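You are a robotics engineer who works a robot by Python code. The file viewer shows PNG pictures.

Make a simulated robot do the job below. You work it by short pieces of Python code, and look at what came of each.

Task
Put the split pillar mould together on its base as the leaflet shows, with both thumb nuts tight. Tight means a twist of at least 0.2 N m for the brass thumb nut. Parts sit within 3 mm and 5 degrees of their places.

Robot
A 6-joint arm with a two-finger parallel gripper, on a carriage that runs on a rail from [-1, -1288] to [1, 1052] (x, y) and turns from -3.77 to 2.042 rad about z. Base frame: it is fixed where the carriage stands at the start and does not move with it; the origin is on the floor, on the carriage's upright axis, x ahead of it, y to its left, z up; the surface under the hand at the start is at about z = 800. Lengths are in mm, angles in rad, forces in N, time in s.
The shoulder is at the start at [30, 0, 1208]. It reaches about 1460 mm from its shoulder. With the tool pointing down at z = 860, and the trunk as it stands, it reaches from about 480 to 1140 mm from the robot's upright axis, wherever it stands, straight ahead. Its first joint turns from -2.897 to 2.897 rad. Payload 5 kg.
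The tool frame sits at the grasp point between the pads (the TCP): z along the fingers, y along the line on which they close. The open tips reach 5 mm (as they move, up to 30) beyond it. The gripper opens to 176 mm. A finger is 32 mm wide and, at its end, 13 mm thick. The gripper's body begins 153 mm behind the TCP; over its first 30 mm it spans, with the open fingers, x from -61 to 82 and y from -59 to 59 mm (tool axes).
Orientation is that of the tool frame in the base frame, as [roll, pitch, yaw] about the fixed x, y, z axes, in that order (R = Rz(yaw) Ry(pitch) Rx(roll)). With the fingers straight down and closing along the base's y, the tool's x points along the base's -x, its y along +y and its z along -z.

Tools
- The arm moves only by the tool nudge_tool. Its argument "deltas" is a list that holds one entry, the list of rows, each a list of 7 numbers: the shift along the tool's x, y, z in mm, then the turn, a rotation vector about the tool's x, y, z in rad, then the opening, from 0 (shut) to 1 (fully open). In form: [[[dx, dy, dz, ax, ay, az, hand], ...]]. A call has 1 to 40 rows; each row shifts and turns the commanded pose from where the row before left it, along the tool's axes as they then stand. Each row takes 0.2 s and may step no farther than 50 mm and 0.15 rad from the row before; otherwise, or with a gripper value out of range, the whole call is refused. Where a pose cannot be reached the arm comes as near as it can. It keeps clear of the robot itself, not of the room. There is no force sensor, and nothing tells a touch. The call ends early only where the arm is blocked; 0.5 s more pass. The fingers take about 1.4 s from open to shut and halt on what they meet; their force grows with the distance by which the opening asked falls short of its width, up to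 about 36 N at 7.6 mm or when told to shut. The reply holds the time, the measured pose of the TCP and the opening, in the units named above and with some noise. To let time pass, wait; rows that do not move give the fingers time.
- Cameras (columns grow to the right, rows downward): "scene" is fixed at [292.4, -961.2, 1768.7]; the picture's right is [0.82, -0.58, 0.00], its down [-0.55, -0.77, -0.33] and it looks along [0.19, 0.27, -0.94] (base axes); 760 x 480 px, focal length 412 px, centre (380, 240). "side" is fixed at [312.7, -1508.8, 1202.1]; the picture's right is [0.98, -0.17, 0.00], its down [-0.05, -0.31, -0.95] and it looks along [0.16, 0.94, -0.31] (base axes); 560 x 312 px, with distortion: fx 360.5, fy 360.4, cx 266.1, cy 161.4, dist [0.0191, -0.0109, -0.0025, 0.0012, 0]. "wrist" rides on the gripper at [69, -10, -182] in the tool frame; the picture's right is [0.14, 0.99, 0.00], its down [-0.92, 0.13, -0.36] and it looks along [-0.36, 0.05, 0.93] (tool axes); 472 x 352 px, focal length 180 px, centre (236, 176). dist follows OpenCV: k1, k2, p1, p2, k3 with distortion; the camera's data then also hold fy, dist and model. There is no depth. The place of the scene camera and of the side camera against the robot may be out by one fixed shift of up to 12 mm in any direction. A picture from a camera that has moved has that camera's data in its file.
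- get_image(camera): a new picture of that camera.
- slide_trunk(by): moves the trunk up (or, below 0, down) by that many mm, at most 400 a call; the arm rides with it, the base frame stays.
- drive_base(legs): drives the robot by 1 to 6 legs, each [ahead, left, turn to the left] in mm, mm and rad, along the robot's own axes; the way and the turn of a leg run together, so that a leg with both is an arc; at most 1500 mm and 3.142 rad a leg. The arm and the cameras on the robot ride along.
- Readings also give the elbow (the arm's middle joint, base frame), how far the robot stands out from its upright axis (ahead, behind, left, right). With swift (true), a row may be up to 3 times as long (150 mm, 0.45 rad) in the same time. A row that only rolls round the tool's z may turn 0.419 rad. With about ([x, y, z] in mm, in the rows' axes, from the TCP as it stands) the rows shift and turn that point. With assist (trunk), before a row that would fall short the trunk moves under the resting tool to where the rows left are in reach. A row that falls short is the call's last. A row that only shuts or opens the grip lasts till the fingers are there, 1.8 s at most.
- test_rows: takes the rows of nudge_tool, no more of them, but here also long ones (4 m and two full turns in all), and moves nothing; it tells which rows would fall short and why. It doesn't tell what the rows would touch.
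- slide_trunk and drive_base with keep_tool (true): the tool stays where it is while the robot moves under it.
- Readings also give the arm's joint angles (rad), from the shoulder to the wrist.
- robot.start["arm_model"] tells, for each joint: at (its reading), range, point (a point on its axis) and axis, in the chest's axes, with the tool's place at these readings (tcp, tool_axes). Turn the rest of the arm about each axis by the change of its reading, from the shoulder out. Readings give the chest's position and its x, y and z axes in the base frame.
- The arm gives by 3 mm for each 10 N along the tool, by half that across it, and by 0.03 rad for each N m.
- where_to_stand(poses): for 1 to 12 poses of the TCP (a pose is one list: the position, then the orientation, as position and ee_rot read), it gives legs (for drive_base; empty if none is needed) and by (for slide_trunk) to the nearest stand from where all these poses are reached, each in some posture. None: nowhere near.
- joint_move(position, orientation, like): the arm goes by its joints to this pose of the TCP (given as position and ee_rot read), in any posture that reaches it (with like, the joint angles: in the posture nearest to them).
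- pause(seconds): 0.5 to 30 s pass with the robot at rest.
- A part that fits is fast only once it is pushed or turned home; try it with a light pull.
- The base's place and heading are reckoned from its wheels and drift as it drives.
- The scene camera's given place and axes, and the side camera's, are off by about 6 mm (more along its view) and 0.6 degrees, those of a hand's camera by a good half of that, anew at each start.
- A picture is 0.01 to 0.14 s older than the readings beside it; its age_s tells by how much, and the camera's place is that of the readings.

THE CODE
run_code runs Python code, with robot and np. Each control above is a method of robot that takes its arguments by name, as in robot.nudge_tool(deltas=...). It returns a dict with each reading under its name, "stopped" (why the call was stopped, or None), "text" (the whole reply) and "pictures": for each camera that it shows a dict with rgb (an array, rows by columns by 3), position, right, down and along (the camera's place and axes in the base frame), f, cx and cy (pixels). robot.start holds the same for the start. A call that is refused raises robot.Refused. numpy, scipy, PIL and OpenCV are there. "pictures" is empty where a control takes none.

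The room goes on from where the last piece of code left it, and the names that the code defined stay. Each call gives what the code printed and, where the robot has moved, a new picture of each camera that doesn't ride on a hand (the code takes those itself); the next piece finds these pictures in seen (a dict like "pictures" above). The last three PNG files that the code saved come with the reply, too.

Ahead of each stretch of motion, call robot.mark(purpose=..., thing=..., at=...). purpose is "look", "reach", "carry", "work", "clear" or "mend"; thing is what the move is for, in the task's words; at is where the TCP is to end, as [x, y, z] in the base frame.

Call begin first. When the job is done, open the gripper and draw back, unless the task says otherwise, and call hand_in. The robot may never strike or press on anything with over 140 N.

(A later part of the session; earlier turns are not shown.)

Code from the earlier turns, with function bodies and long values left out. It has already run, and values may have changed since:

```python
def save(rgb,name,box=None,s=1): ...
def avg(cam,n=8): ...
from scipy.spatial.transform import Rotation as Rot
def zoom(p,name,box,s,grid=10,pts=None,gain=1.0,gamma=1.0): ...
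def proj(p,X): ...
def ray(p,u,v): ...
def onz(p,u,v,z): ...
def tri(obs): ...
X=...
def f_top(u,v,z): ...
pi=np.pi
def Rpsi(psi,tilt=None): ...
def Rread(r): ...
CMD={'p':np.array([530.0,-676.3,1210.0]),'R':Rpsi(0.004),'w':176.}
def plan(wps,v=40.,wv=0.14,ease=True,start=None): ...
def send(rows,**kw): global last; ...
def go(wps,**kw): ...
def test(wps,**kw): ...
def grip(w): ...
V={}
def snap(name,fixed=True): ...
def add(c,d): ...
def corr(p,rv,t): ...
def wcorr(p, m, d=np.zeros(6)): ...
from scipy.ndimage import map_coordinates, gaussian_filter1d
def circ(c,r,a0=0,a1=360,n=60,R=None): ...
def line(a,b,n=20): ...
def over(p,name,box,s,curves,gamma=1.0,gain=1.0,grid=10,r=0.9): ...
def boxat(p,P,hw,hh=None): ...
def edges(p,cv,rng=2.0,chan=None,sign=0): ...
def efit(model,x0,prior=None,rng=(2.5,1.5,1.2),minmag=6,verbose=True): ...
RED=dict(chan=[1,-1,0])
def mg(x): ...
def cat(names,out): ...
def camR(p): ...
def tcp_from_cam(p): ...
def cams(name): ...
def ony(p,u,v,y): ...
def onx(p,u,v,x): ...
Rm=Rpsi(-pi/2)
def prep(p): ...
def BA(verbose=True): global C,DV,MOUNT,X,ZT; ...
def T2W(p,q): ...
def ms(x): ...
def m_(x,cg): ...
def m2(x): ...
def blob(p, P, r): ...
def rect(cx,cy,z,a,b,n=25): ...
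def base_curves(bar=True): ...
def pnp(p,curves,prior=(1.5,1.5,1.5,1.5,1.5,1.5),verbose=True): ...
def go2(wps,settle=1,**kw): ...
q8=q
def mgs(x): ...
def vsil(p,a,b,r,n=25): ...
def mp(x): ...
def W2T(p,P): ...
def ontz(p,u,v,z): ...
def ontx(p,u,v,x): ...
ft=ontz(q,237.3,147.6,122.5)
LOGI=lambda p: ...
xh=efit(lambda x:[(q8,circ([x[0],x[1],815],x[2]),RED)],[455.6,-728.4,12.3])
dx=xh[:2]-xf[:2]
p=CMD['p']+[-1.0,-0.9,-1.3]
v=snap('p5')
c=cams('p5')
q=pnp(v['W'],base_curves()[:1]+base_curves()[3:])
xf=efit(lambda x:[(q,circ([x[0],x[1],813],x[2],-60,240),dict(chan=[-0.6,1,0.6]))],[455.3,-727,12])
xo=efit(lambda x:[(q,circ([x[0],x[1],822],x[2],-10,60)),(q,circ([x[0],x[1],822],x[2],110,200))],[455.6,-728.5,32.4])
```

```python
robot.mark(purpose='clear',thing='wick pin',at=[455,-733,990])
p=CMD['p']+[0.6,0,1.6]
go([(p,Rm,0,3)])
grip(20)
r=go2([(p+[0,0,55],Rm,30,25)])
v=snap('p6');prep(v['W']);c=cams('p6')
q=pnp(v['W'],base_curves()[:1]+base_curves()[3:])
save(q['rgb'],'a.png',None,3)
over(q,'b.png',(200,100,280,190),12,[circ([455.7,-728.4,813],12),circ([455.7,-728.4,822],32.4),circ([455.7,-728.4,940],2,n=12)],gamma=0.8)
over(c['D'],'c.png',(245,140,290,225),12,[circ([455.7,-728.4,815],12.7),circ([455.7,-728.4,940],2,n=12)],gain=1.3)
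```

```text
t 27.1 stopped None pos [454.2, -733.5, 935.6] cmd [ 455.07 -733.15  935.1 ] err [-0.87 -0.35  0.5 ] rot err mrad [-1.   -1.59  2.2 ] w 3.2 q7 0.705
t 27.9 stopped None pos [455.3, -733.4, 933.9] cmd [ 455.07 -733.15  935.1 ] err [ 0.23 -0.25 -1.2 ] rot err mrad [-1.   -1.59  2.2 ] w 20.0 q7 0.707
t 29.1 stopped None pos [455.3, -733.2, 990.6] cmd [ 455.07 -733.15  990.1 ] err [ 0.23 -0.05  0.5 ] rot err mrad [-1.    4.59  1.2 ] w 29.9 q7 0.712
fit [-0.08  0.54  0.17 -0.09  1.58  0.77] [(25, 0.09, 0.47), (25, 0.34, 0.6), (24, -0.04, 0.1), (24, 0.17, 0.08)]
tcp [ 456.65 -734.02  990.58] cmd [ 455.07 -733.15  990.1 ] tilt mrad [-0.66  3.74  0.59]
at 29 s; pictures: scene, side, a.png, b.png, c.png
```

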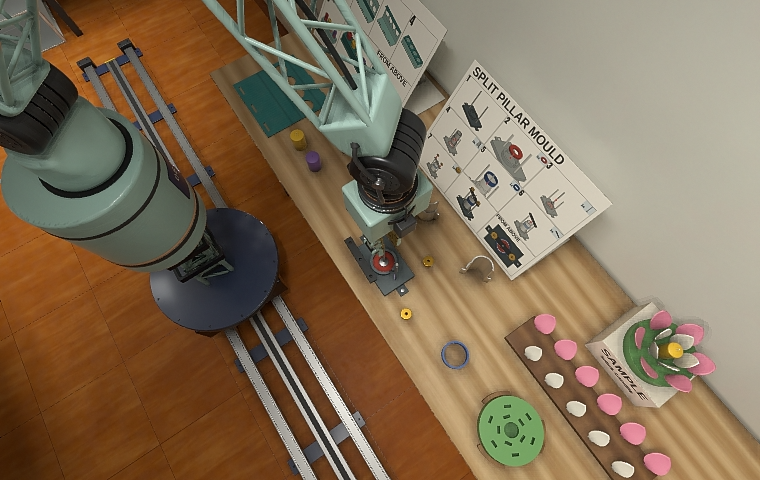

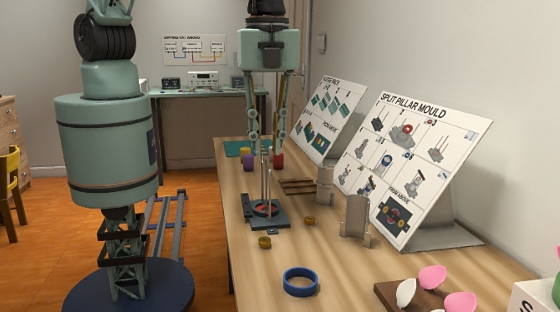

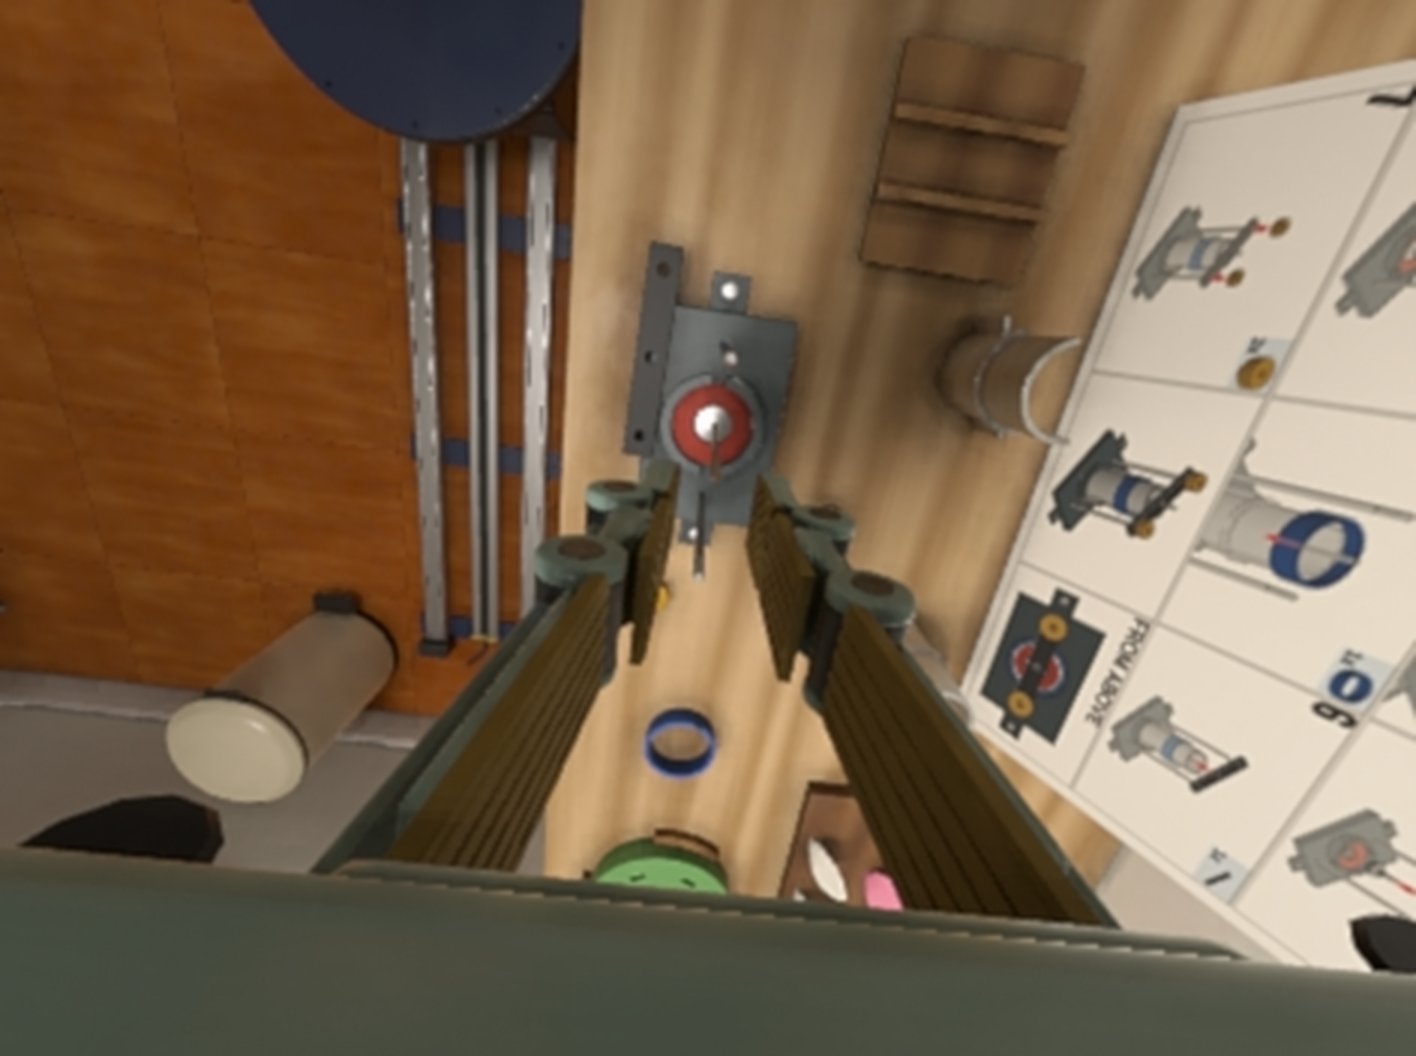

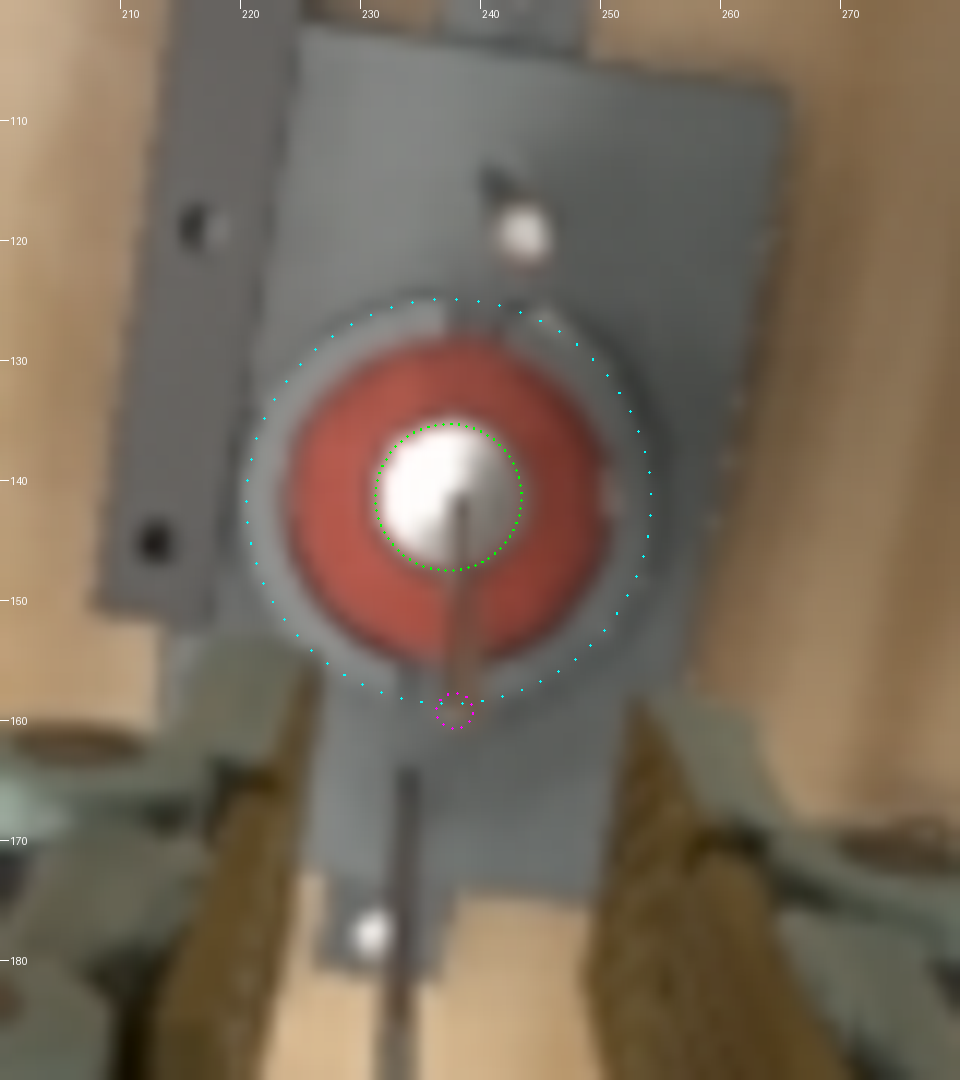

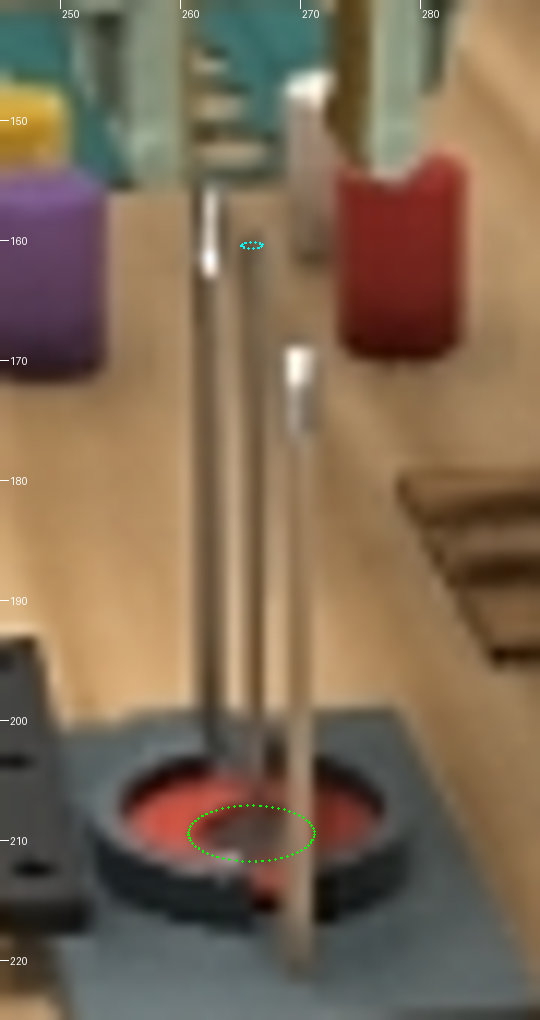

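```python
C['p6']=q; C['g8']=q8
for n in ['p1','p3']:
    C[n]=wcorr(V[n]['W'],MOUNT,V[n]['W']['d0'])
def shell_curves(cx,cy,phi,z0=799.5,H=98,Ro=26,Ri=23,zb=55,rb=28,lw=10,lt=3.5,lh=32):
    d=np.degrees(phi);R=Rot.from_euler('z',phi).as_matrix();c=np.array([cx,cy,z0])
    L=[circ([cx,cy,z0+H],Ro,d-90,d+90,40),circ([cx,cy,z0+H],Ri,d-90,d+90,40),circ([cx,cy,z0+zb],rb,d-90,d+90,30),circ([cx,cy,z0],Ro,d-90,d+90,30)]
    for s in (1,-1):
        P=lambda a,b,h:c+R@[a,s*b,h]
        L.append(np.r_[line(P(0,Ro,lh),P(0,Ro,H),12),line(P(0,Ro+lw,0),P(0,Ro+lw,lh),10),line(P(0,Ro,lh),P(0,Ro+lw,lh),5),line(P(lt,Ro,lh),P(lt,Ro+lw,lh),5),line(P(0,Ri,0),P(0,Ro+lw,0),6)])
    return L
a,b=X['s1a'],X['s1b'];m=(a+b)/2;ph=np.arctan2(*(a-b)[[1,0]])+pi/2
print(m,np.degrees(ph))
L=shell_curves(m[0],m[1],ph)
over(C['g4'],'a.png',(322,95,422,180),13,L,gamma=0.8)
over(C['g1'],'t1.png',(205,180,245,260),13,L,gamma=0.9);over(C['D'],'t2.png',(300,150,350,230),13,L);cat(['t1.png','t2.png'],'b.png')
a2=onz(C['S'],471,262.5,897.5);b2=onz(C['S'],493.1,270.9,897.5);m2_=(a2+b2)/2;ph2=np.arctan2(*(a2-b2)[[1,0]])-pi/2;print(m2_,np.degrees(ph2),np.linalg.norm(a2-b2))
L2=shell_curves(m2_[0],m2_[1],ph2)
over(C['S'],'t1.png',(452,240,502,300),15,L2);over(C['D'],'t2.png',(330,190,380,250),15,L2);cat(['t1.png','t2.png'],'c.png')
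```

```text
[ 626.3  -673.63  897.35] 195.1398026814205
[ 615.74 -880.02  897.5 ] 33.765900389570376 51.067388219891804
at 29 s; pictures: a.png, b.png, c.png
```

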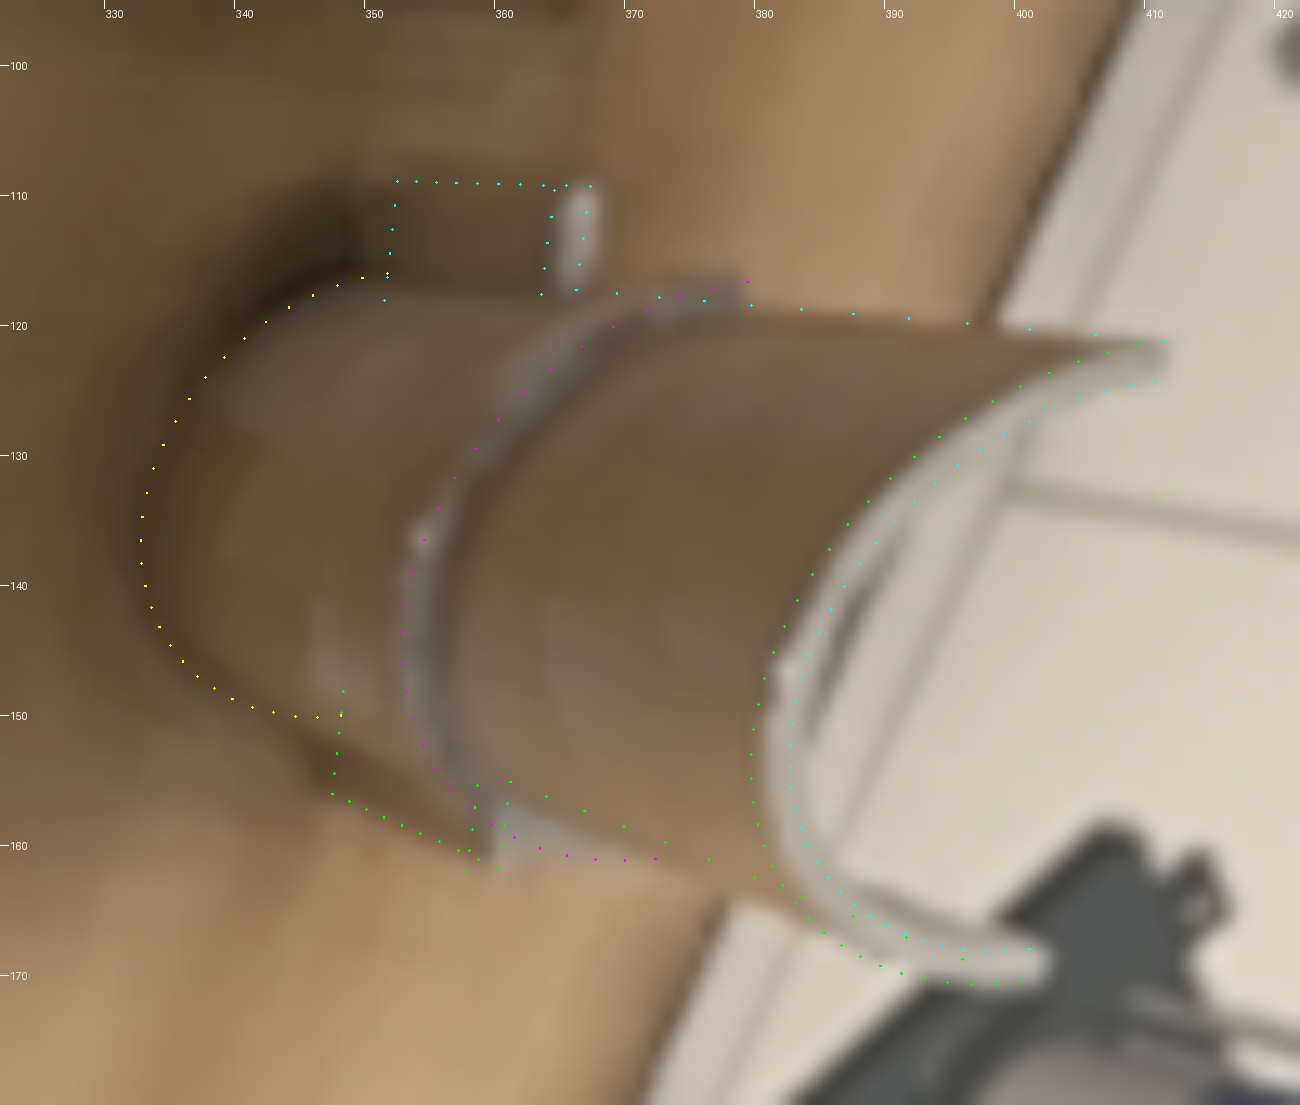

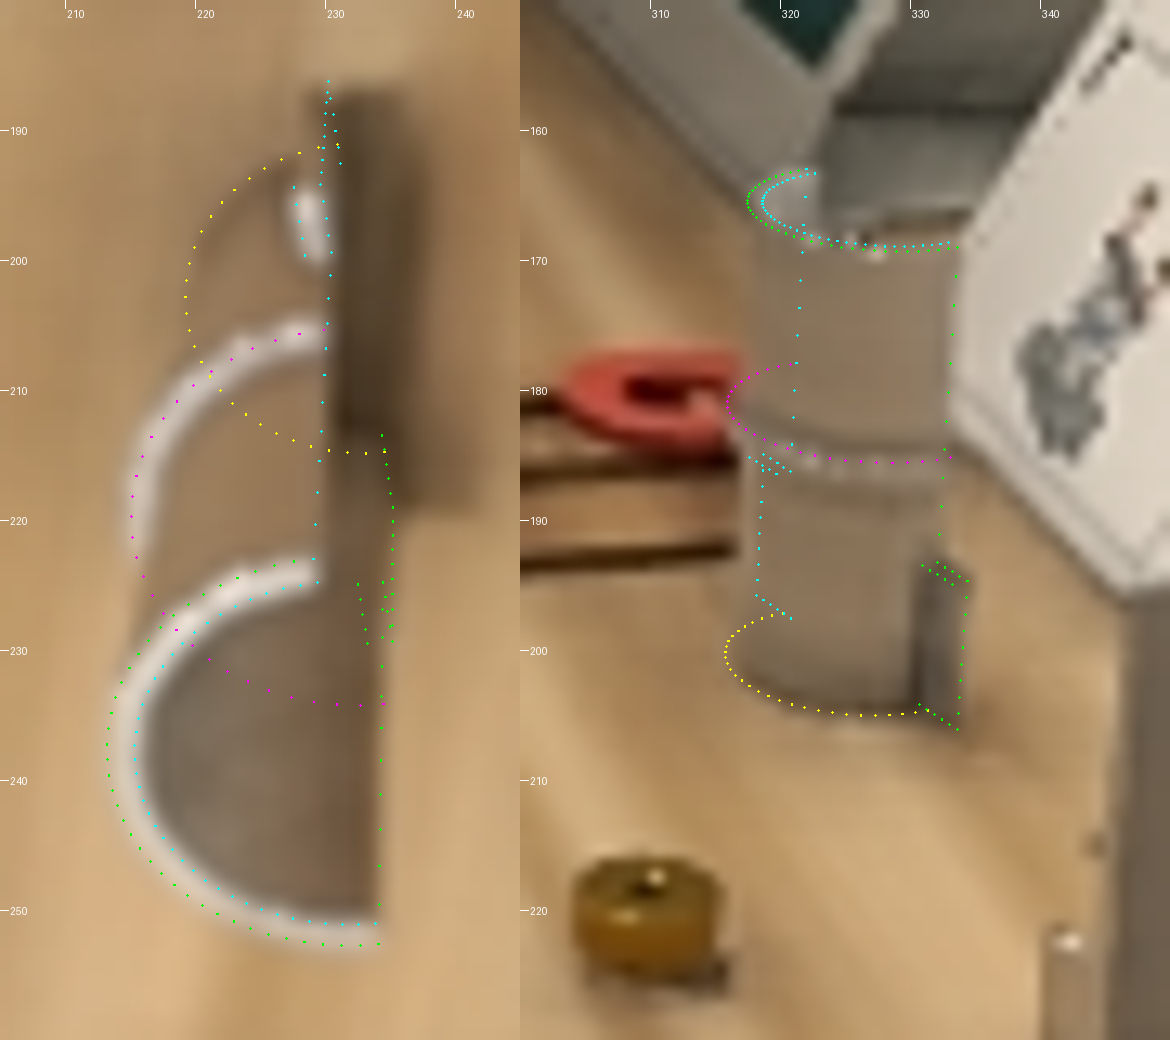

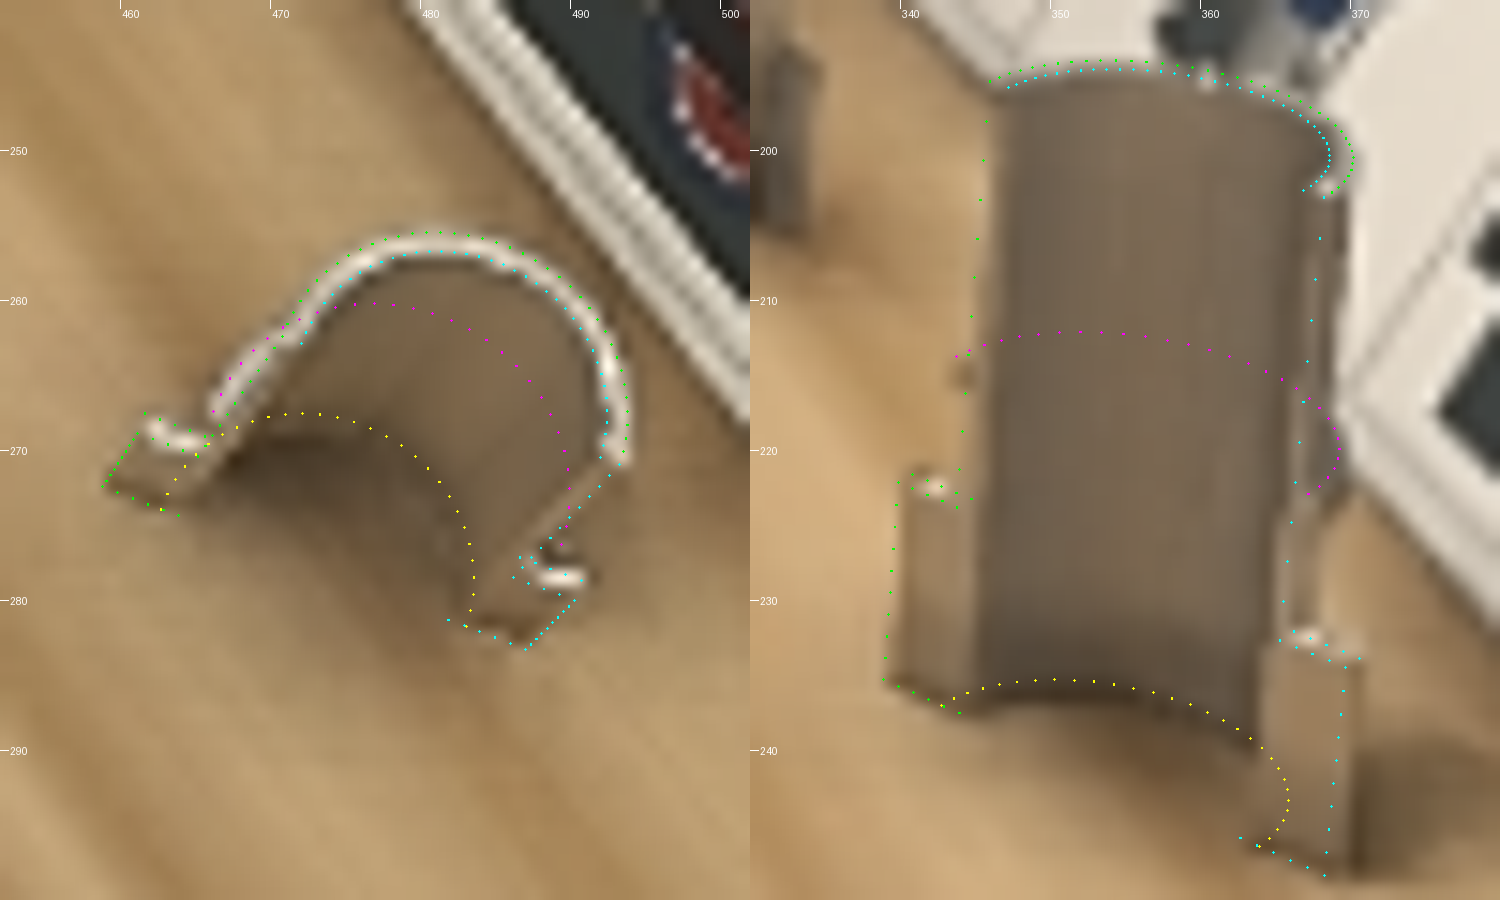

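```python
def ridge(p,cv,rng=2.0):
    uv=proj(p,cv);t=np.gradient(uv,axis=0);t/=np.linalg.norm(t,axis=1)[:,None];n=np.c_[t[:,1],-t[:,0]]
    s=np.arange(-rng-1,rng+1.01,0.1);pts=uv[:,None,:]+s[None,:,None]*n[:,None,:]
    img=p['rgb'].astype(float)@np.array([0.2,0.3,0.5])
    pr=map_coordinates(img,[pts[...,1]-0.5,pts[...,0]-0.5],order=3,mode='nearest')
    m=gaussian_filter1d(pr,4,axis=1);b=m.min(1);m[:,:10]=0;m[:,-10:]=0
    i=m.argmax(1);ok=(i>10)&(i<len(s)-11)
    return uv+s[i][:,None]*n,n,(m.max(1)-b)*ok
_edges=edges
def edges(p,cv,rng=2.0,rid=False,**kw): return ridge(p,cv,rng) if rid else _edges(p,cv,rng,**kw)
RID=dict(rid=True)
def rim(x,a=85,dr=0): d=np.degrees(x[3]); return circ(x[:3],x[4]+dr,d-a,d+a,40)
s1=efit(lambda x:[(C[n],rim(x),RID) for n in ['g1','g3','S','W1']]+[(C['g4'],circ(x[:3],x[4]+1.5,130,250,30))],[626.3,-673.6,897.4,ph,24.2],prior=[5,5,5,0.001,2])
s2=efit(lambda x:[(C['S'],rim(x),RID),(C['W'],rim(x,70),RID)],[615.7,-880,s1[2],ph2,s1[4]],prior=[5,5,0.1,0.001,0.1])
# heading from the lug tips and rim ends
for n,ea,eb in [('g1',(229.6,224.0),(234.3,251.8))]:
    A=onz(C[n],*ea,s1[2]);B=onz(C[n],*eb,s1[2]);print(A,B,np.degrees(np.arctan2(*(A-B)[[1,0]]))+90)
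A=onz(C['g4'],411.8,122.8,s1[2]);B=onz(C['g4'],402.6,169.2,s1[2]);print(A,B,np.degrees(np.arctan2(*(A-B)[[1,0]]))+90)
A=onz(C['D'],339.1,235.5,799.5);B=onz(C['D'],370,248.6,799.5);print(A,B,np.degrees(np.arctan2(*(A-B)[[1,0]]))-90,np.linalg.norm(A-B))
A=onz(C['S'],458.9,272.5,799.5);B=onz(C['S'],486.6,282.9,799.5);print(A,B,np.degrees(np.arctan2(*(A-B)[[1,0]]))-90,np.linalg.norm(A-B))
# notch walls
for n,uvs in [('g8',[(238,138.5),(232,180),(238,180.5)])]:
    for uv in uvs: print(onz(C[n],*uv,822))
q=C['p3'];over(pnp(V['p3']['W'],base_curves()[:1]+base_curves()[3:],verbose=False),'t1.png',(228,118,252,142),28,[line([455.7+s*4,-728.4+25,822],[455.7+s*4,-728.4+34,822],8) for s in (-1,1)],gamma=0.7)
over(C['g8'],'t2.png',(224,166,248,190),28,[line([455.7+s*4,-728.4-25,822],[455.7+s*4,-728.4-34,822],8) for s in (-1,1)],gamma=0.7)
cat(['t1.png','t2.png'],'a.png')
```

```text
fit [ 626.49 -673.22  898.37    3.41   24.44] [(40, 0.03, 0.13), (40, 0.08, 0.13), (40, -0.03, 0.18), (40, -0.06, 0.12), (29, -0.02, 0.28)]
fit [ 615.99 -880.24  898.35    0.59   24.44] [(40, -0.08, 0.13), (39, 0.21, 0.28)]
[ 620.31 -649.4   898.37] [ 633.05 -696.31  898.37] 195.19759869631582
[ 619.6  -649.93  898.37] [ 633.6  -696.73  898.37] 196.6511457060684
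[ 595.78 -850.98  799.5 ] [ 638.74 -911.47  799.5 ] 35.380334725672796 74.18597201981554
[ 595.79 -850.31  799.5 ] [ 635.51 -908.58  799.5 ] 34.282045429948425 70.51569751711828
[ 451.53 -698.1   822.  ]
[ 451.38 -757.92  822.  ]
[ 460.03 -757.5   822.  ]
at 29 s; pictures: a.png
```

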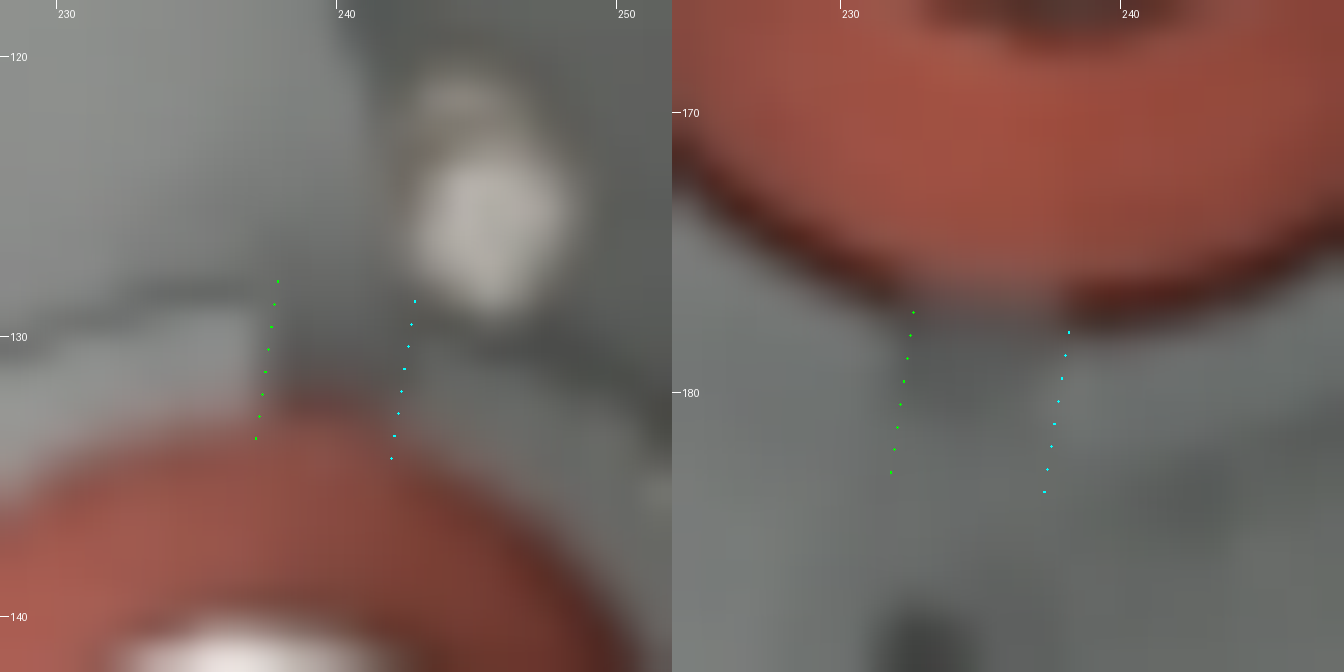

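```python
phi1=np.radians(195.4);psi1=phi1-2*pi
u1=np.array([np.cos(phi1),np.sin(phi1),0])
G1=np.r_[s1[:2],921.]+20*u1
R1_=Rpsi(psi1)
wps=[([540,-705,995],Rpsi(-2.3),52),(G1+[-8,-2,52],R1_,64),(G1+[0,0,25],R1_,64,22),(G1,R1_,64,15)]
test(wps)
robot.mark(purpose='reach',thing='first mould half',at=list(G1))
r=go2(wps,v=38)
v=snap('h1');prep(v['W']);c=cams('h1')
q=wcorr(v['W'],MOUNT,v['W']['d0'])
save(q['rgb'],'a.png',None,3)
sa=efit(lambda x:[(q,rim(np.r_[x[:2],898.4,phi1,24.45]),RID)],s1[:2])
print('shell centre in tool',W2T(q,[*sa,898.4]))
L=shell_curves(sa[0],sa[1],phi1,z0=799,H=99.4,zb=53,lt=3,lh=33)
over(q,'b.png',(190,100,290,200),11,L,gamma=0.8)
over(c['D'],'c.png',(295,130,355,215),12,L)
```

```text
every row is in reach
t 32.6 stopped None pos [609.3, -680.0, 920.3] cmd [ 607.21 -678.54  921.  ] err [ 2.09 -1.46 -0.7 ] rot err mrad [-2.06  1.51 -3.78] w 63.7 q7 2.229
fit [ 626.49 -673.87] [(40, -0.02, 0.11)]
shell centre in tool [[18.86 -1.2  21.86]]
at 33 s; pictures: scene, side, a.png, b.png, c.png
```

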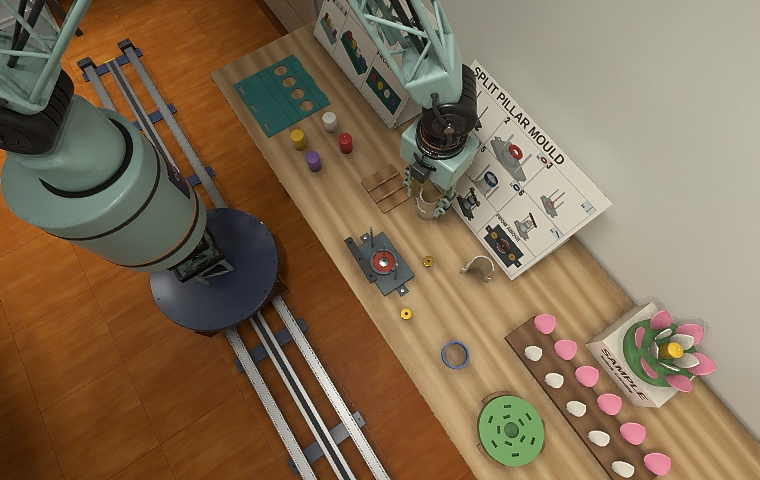

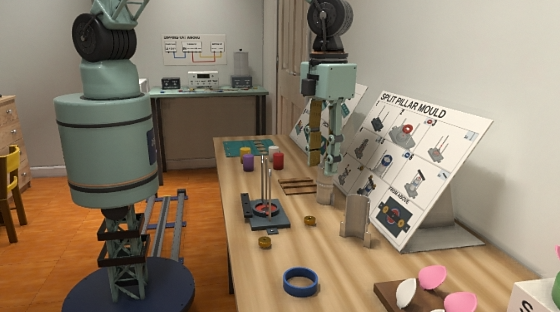

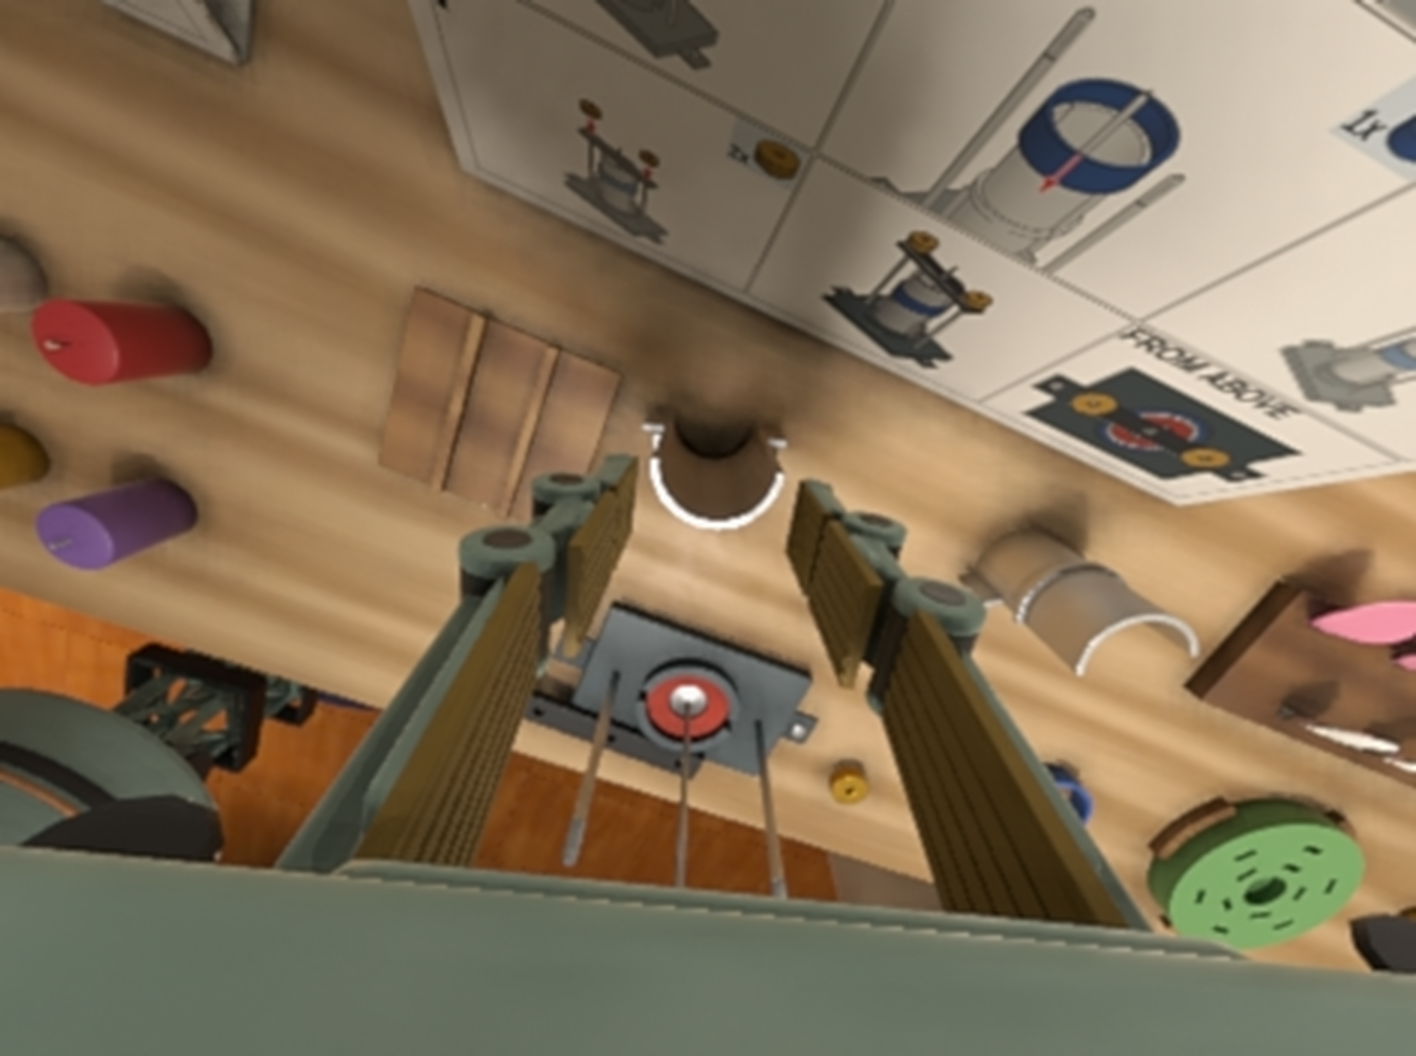

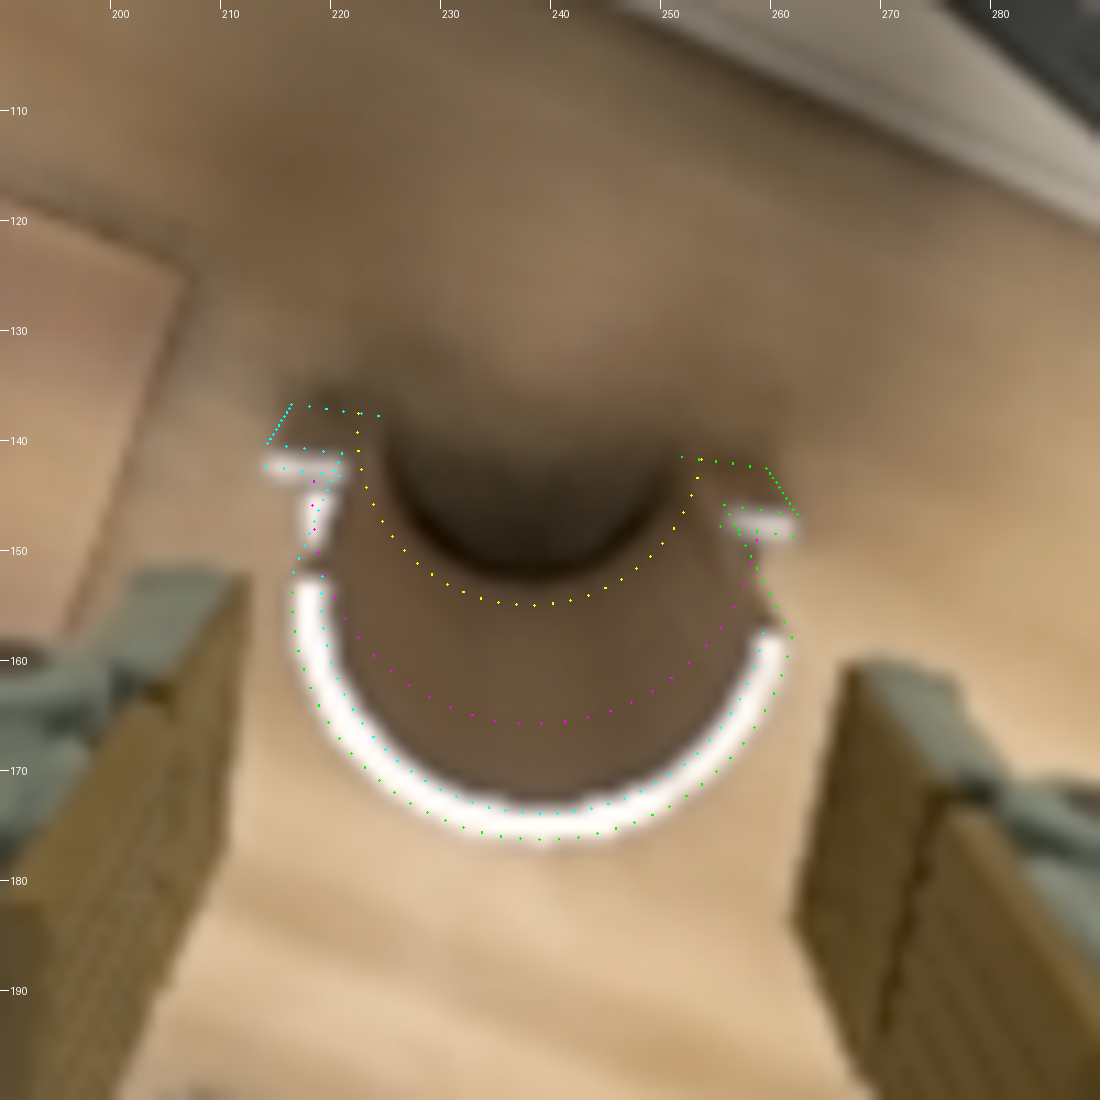

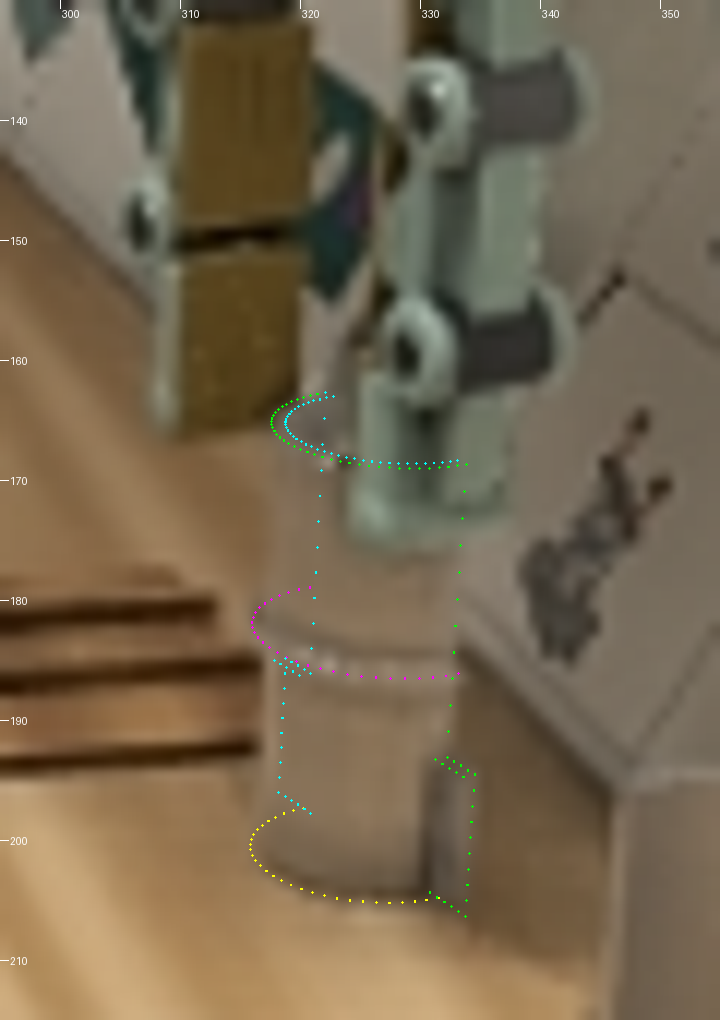

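```python
p=CMD['p']+CMD['R']@[-1.0,-0.8,0]
go([(p,R1_,56)])
grip(47)
v=snap('h2',fixed=False);prep(v['W']);q=wcorr(v['W'],MOUNT,v['W']['d0'])
def rimT(q,x,zt,a=85): return T2W(q,circ([x[0],x[1],zt],24.45,180-a,180+a,40))
print('in tool',efit(lambda x:[(q,rimT(q,x,21.9),RID)],[19.5,-0.4]))
robot.mark(purpose='carry',thing='first mould half',at=list(p+[0,0,40]))
r=go2([(p+[0,0,40],R1_,47,20)])
v=snap('h3');prep(v['W']);c=cams('h3');q=wcorr(v['W'],MOUNT,v['W']['d0'])
st=efit(lambda x:[(q,rimT(q,x,21.9),RID)],[19.5,-0.4])
def shellT(q,x,ztop,yaw=0,tilt=(0,0),conv=180):
    # shell curves for a shell held with top centre at (x,ztop) in the tool frame
    L=shell_curves(0,0,0,z0=-99.4,H=99.4,zb=53,lt=3,lh=33)
    R=Rot.from_rotvec([tilt[0],tilt[1],0]).as_matrix()@Rot.from_euler('z',np.radians(conv)+yaw).as_matrix()@np.diag([1,-1,-1])
    return [T2W(q,l@R.T+[x[0],x[1],ztop]) for l in L]
L=shellT(q,st,21.9)
over(q,'a.png',(190,100,290,200),11,L,gamma=0.8)
over(c['D'],'b.png',(295,120,355,205),12,L)
```

```text
t 33.3 stopped None pos [607.9, -678.6, 919.3] cmd [ 606.03 -678.03  921.  ] err [ 1.87 -0.57 -1.7 ] rot err mrad [-2.06  1.51 -3.78] w 55.9 q7 2.229
t 33.9 stopped None pos [607.9, -678.6, 919.3] cmd [ 606.03 -678.03  921.  ] err [ 1.87 -0.57 -1.7 ] rot err mrad [-2.06  1.51 -3.78] w 50.4 q7 2.227
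fit [19.84 -0.08] [(40, 0.02, 0.1)]
in tool [19.84 -0.08]
t 34.9 stopped None pos [606.4, -678.3, 959.8] cmd [ 606.03 -678.03  961.  ] err [ 0.37 -0.27 -1.2 ] rot err mrad [-2.06  1.51 -3.78] w 50.4 q7 2.229
fit [19.77 -0.08] [(40, 0.03, 0.09)]
at 35 s; pictures: scene, side, a.png, b.png
```

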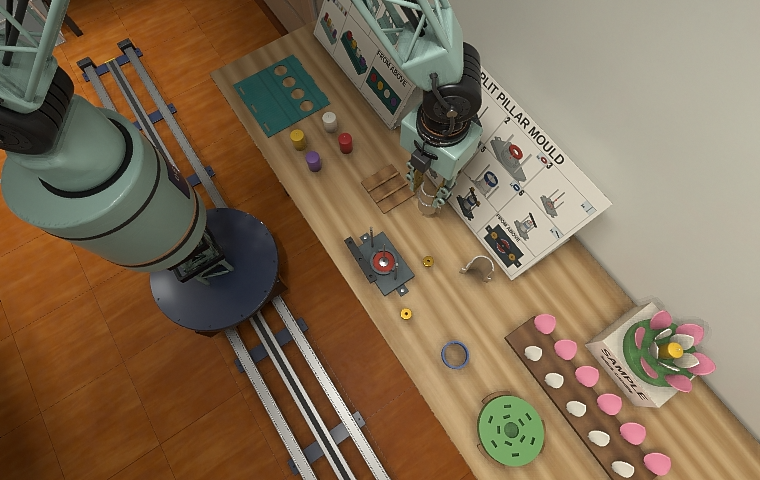

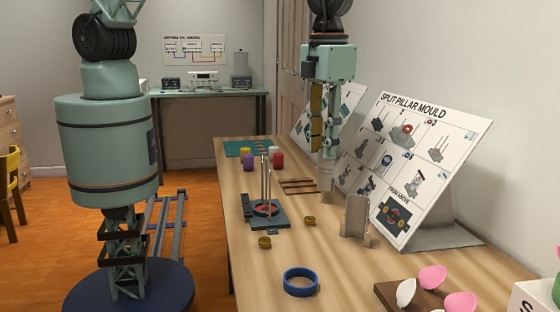

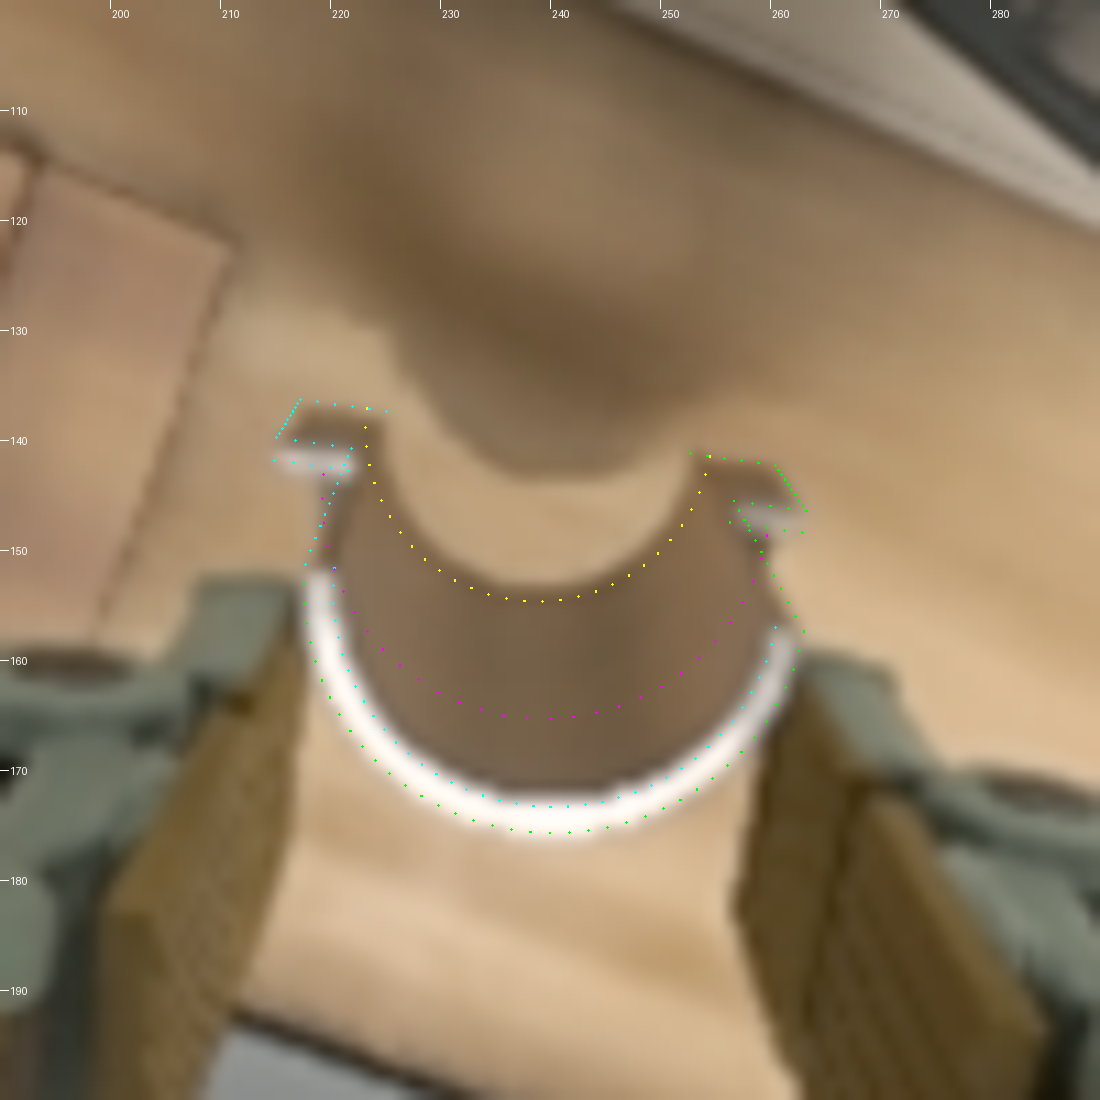

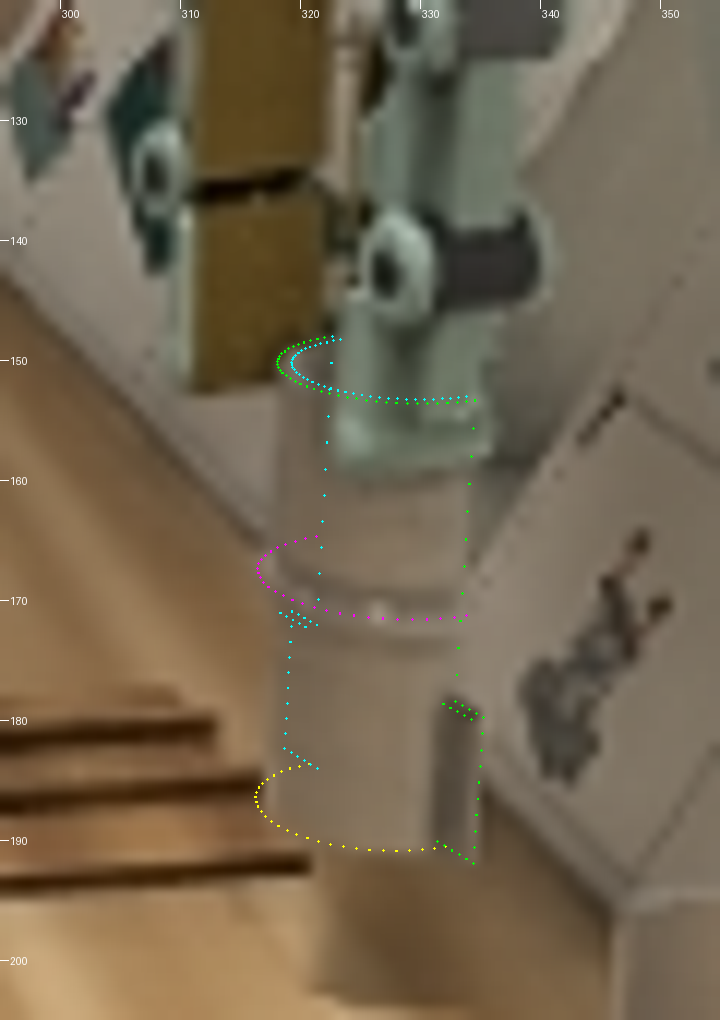

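```python
Rp=Rpsi(-pi)
wps=[([603,-680,1040],R1_,47),([580,-688,1075],Rpsi(-2.93),47),([480,-718,1080],Rpsi(-3.1),47),([437,-728.2,1068],Rp,47,25),([437,-728.2,985],Rp,47,25),([437,-728.2,952],Rp,47,12)]
test(wps)
robot.mark(purpose='carry',thing='first mould half',at=[437,-728.2,952])
r=go2(wps,v=38)
v=snap('h4');prep(v['W']);c=cams('h4');q=wcorr(v['W'],MOUNT,v['W']['d0'])
st=efit(lambda x:[(q,rimT(q,x,21.9),RID)],[19.5,-0.4])
L=shellT(q,st,21.9)
BX,BY=455.7,-728.4
def plate(z=809): return rect(BX,BY,z,44.7,69.5)
over(q,'a.png',(165,85,315,205),8,L+plate()+[circ([BX,BY,822.5],26.8),circ([BX,BY,822.5],32.4)],gamma=0.8)
over(c['D'],'b.png',(235,140,295,230),12,L)
```

```text
every row is in reach
t 38.2 stopped None pos [437.3, -729.7, 950.9] cmd [ 437.  -728.2  952. ] err [ 0.3 -1.5 -1.1] rot err mrad [3.59 0.01 5.  ] w 50.4 q7 2.257
fit [19.84  0.01] [(31, 0.01, 0.12)]
at 38 s; pictures: scene, side, a.png, b.png
```

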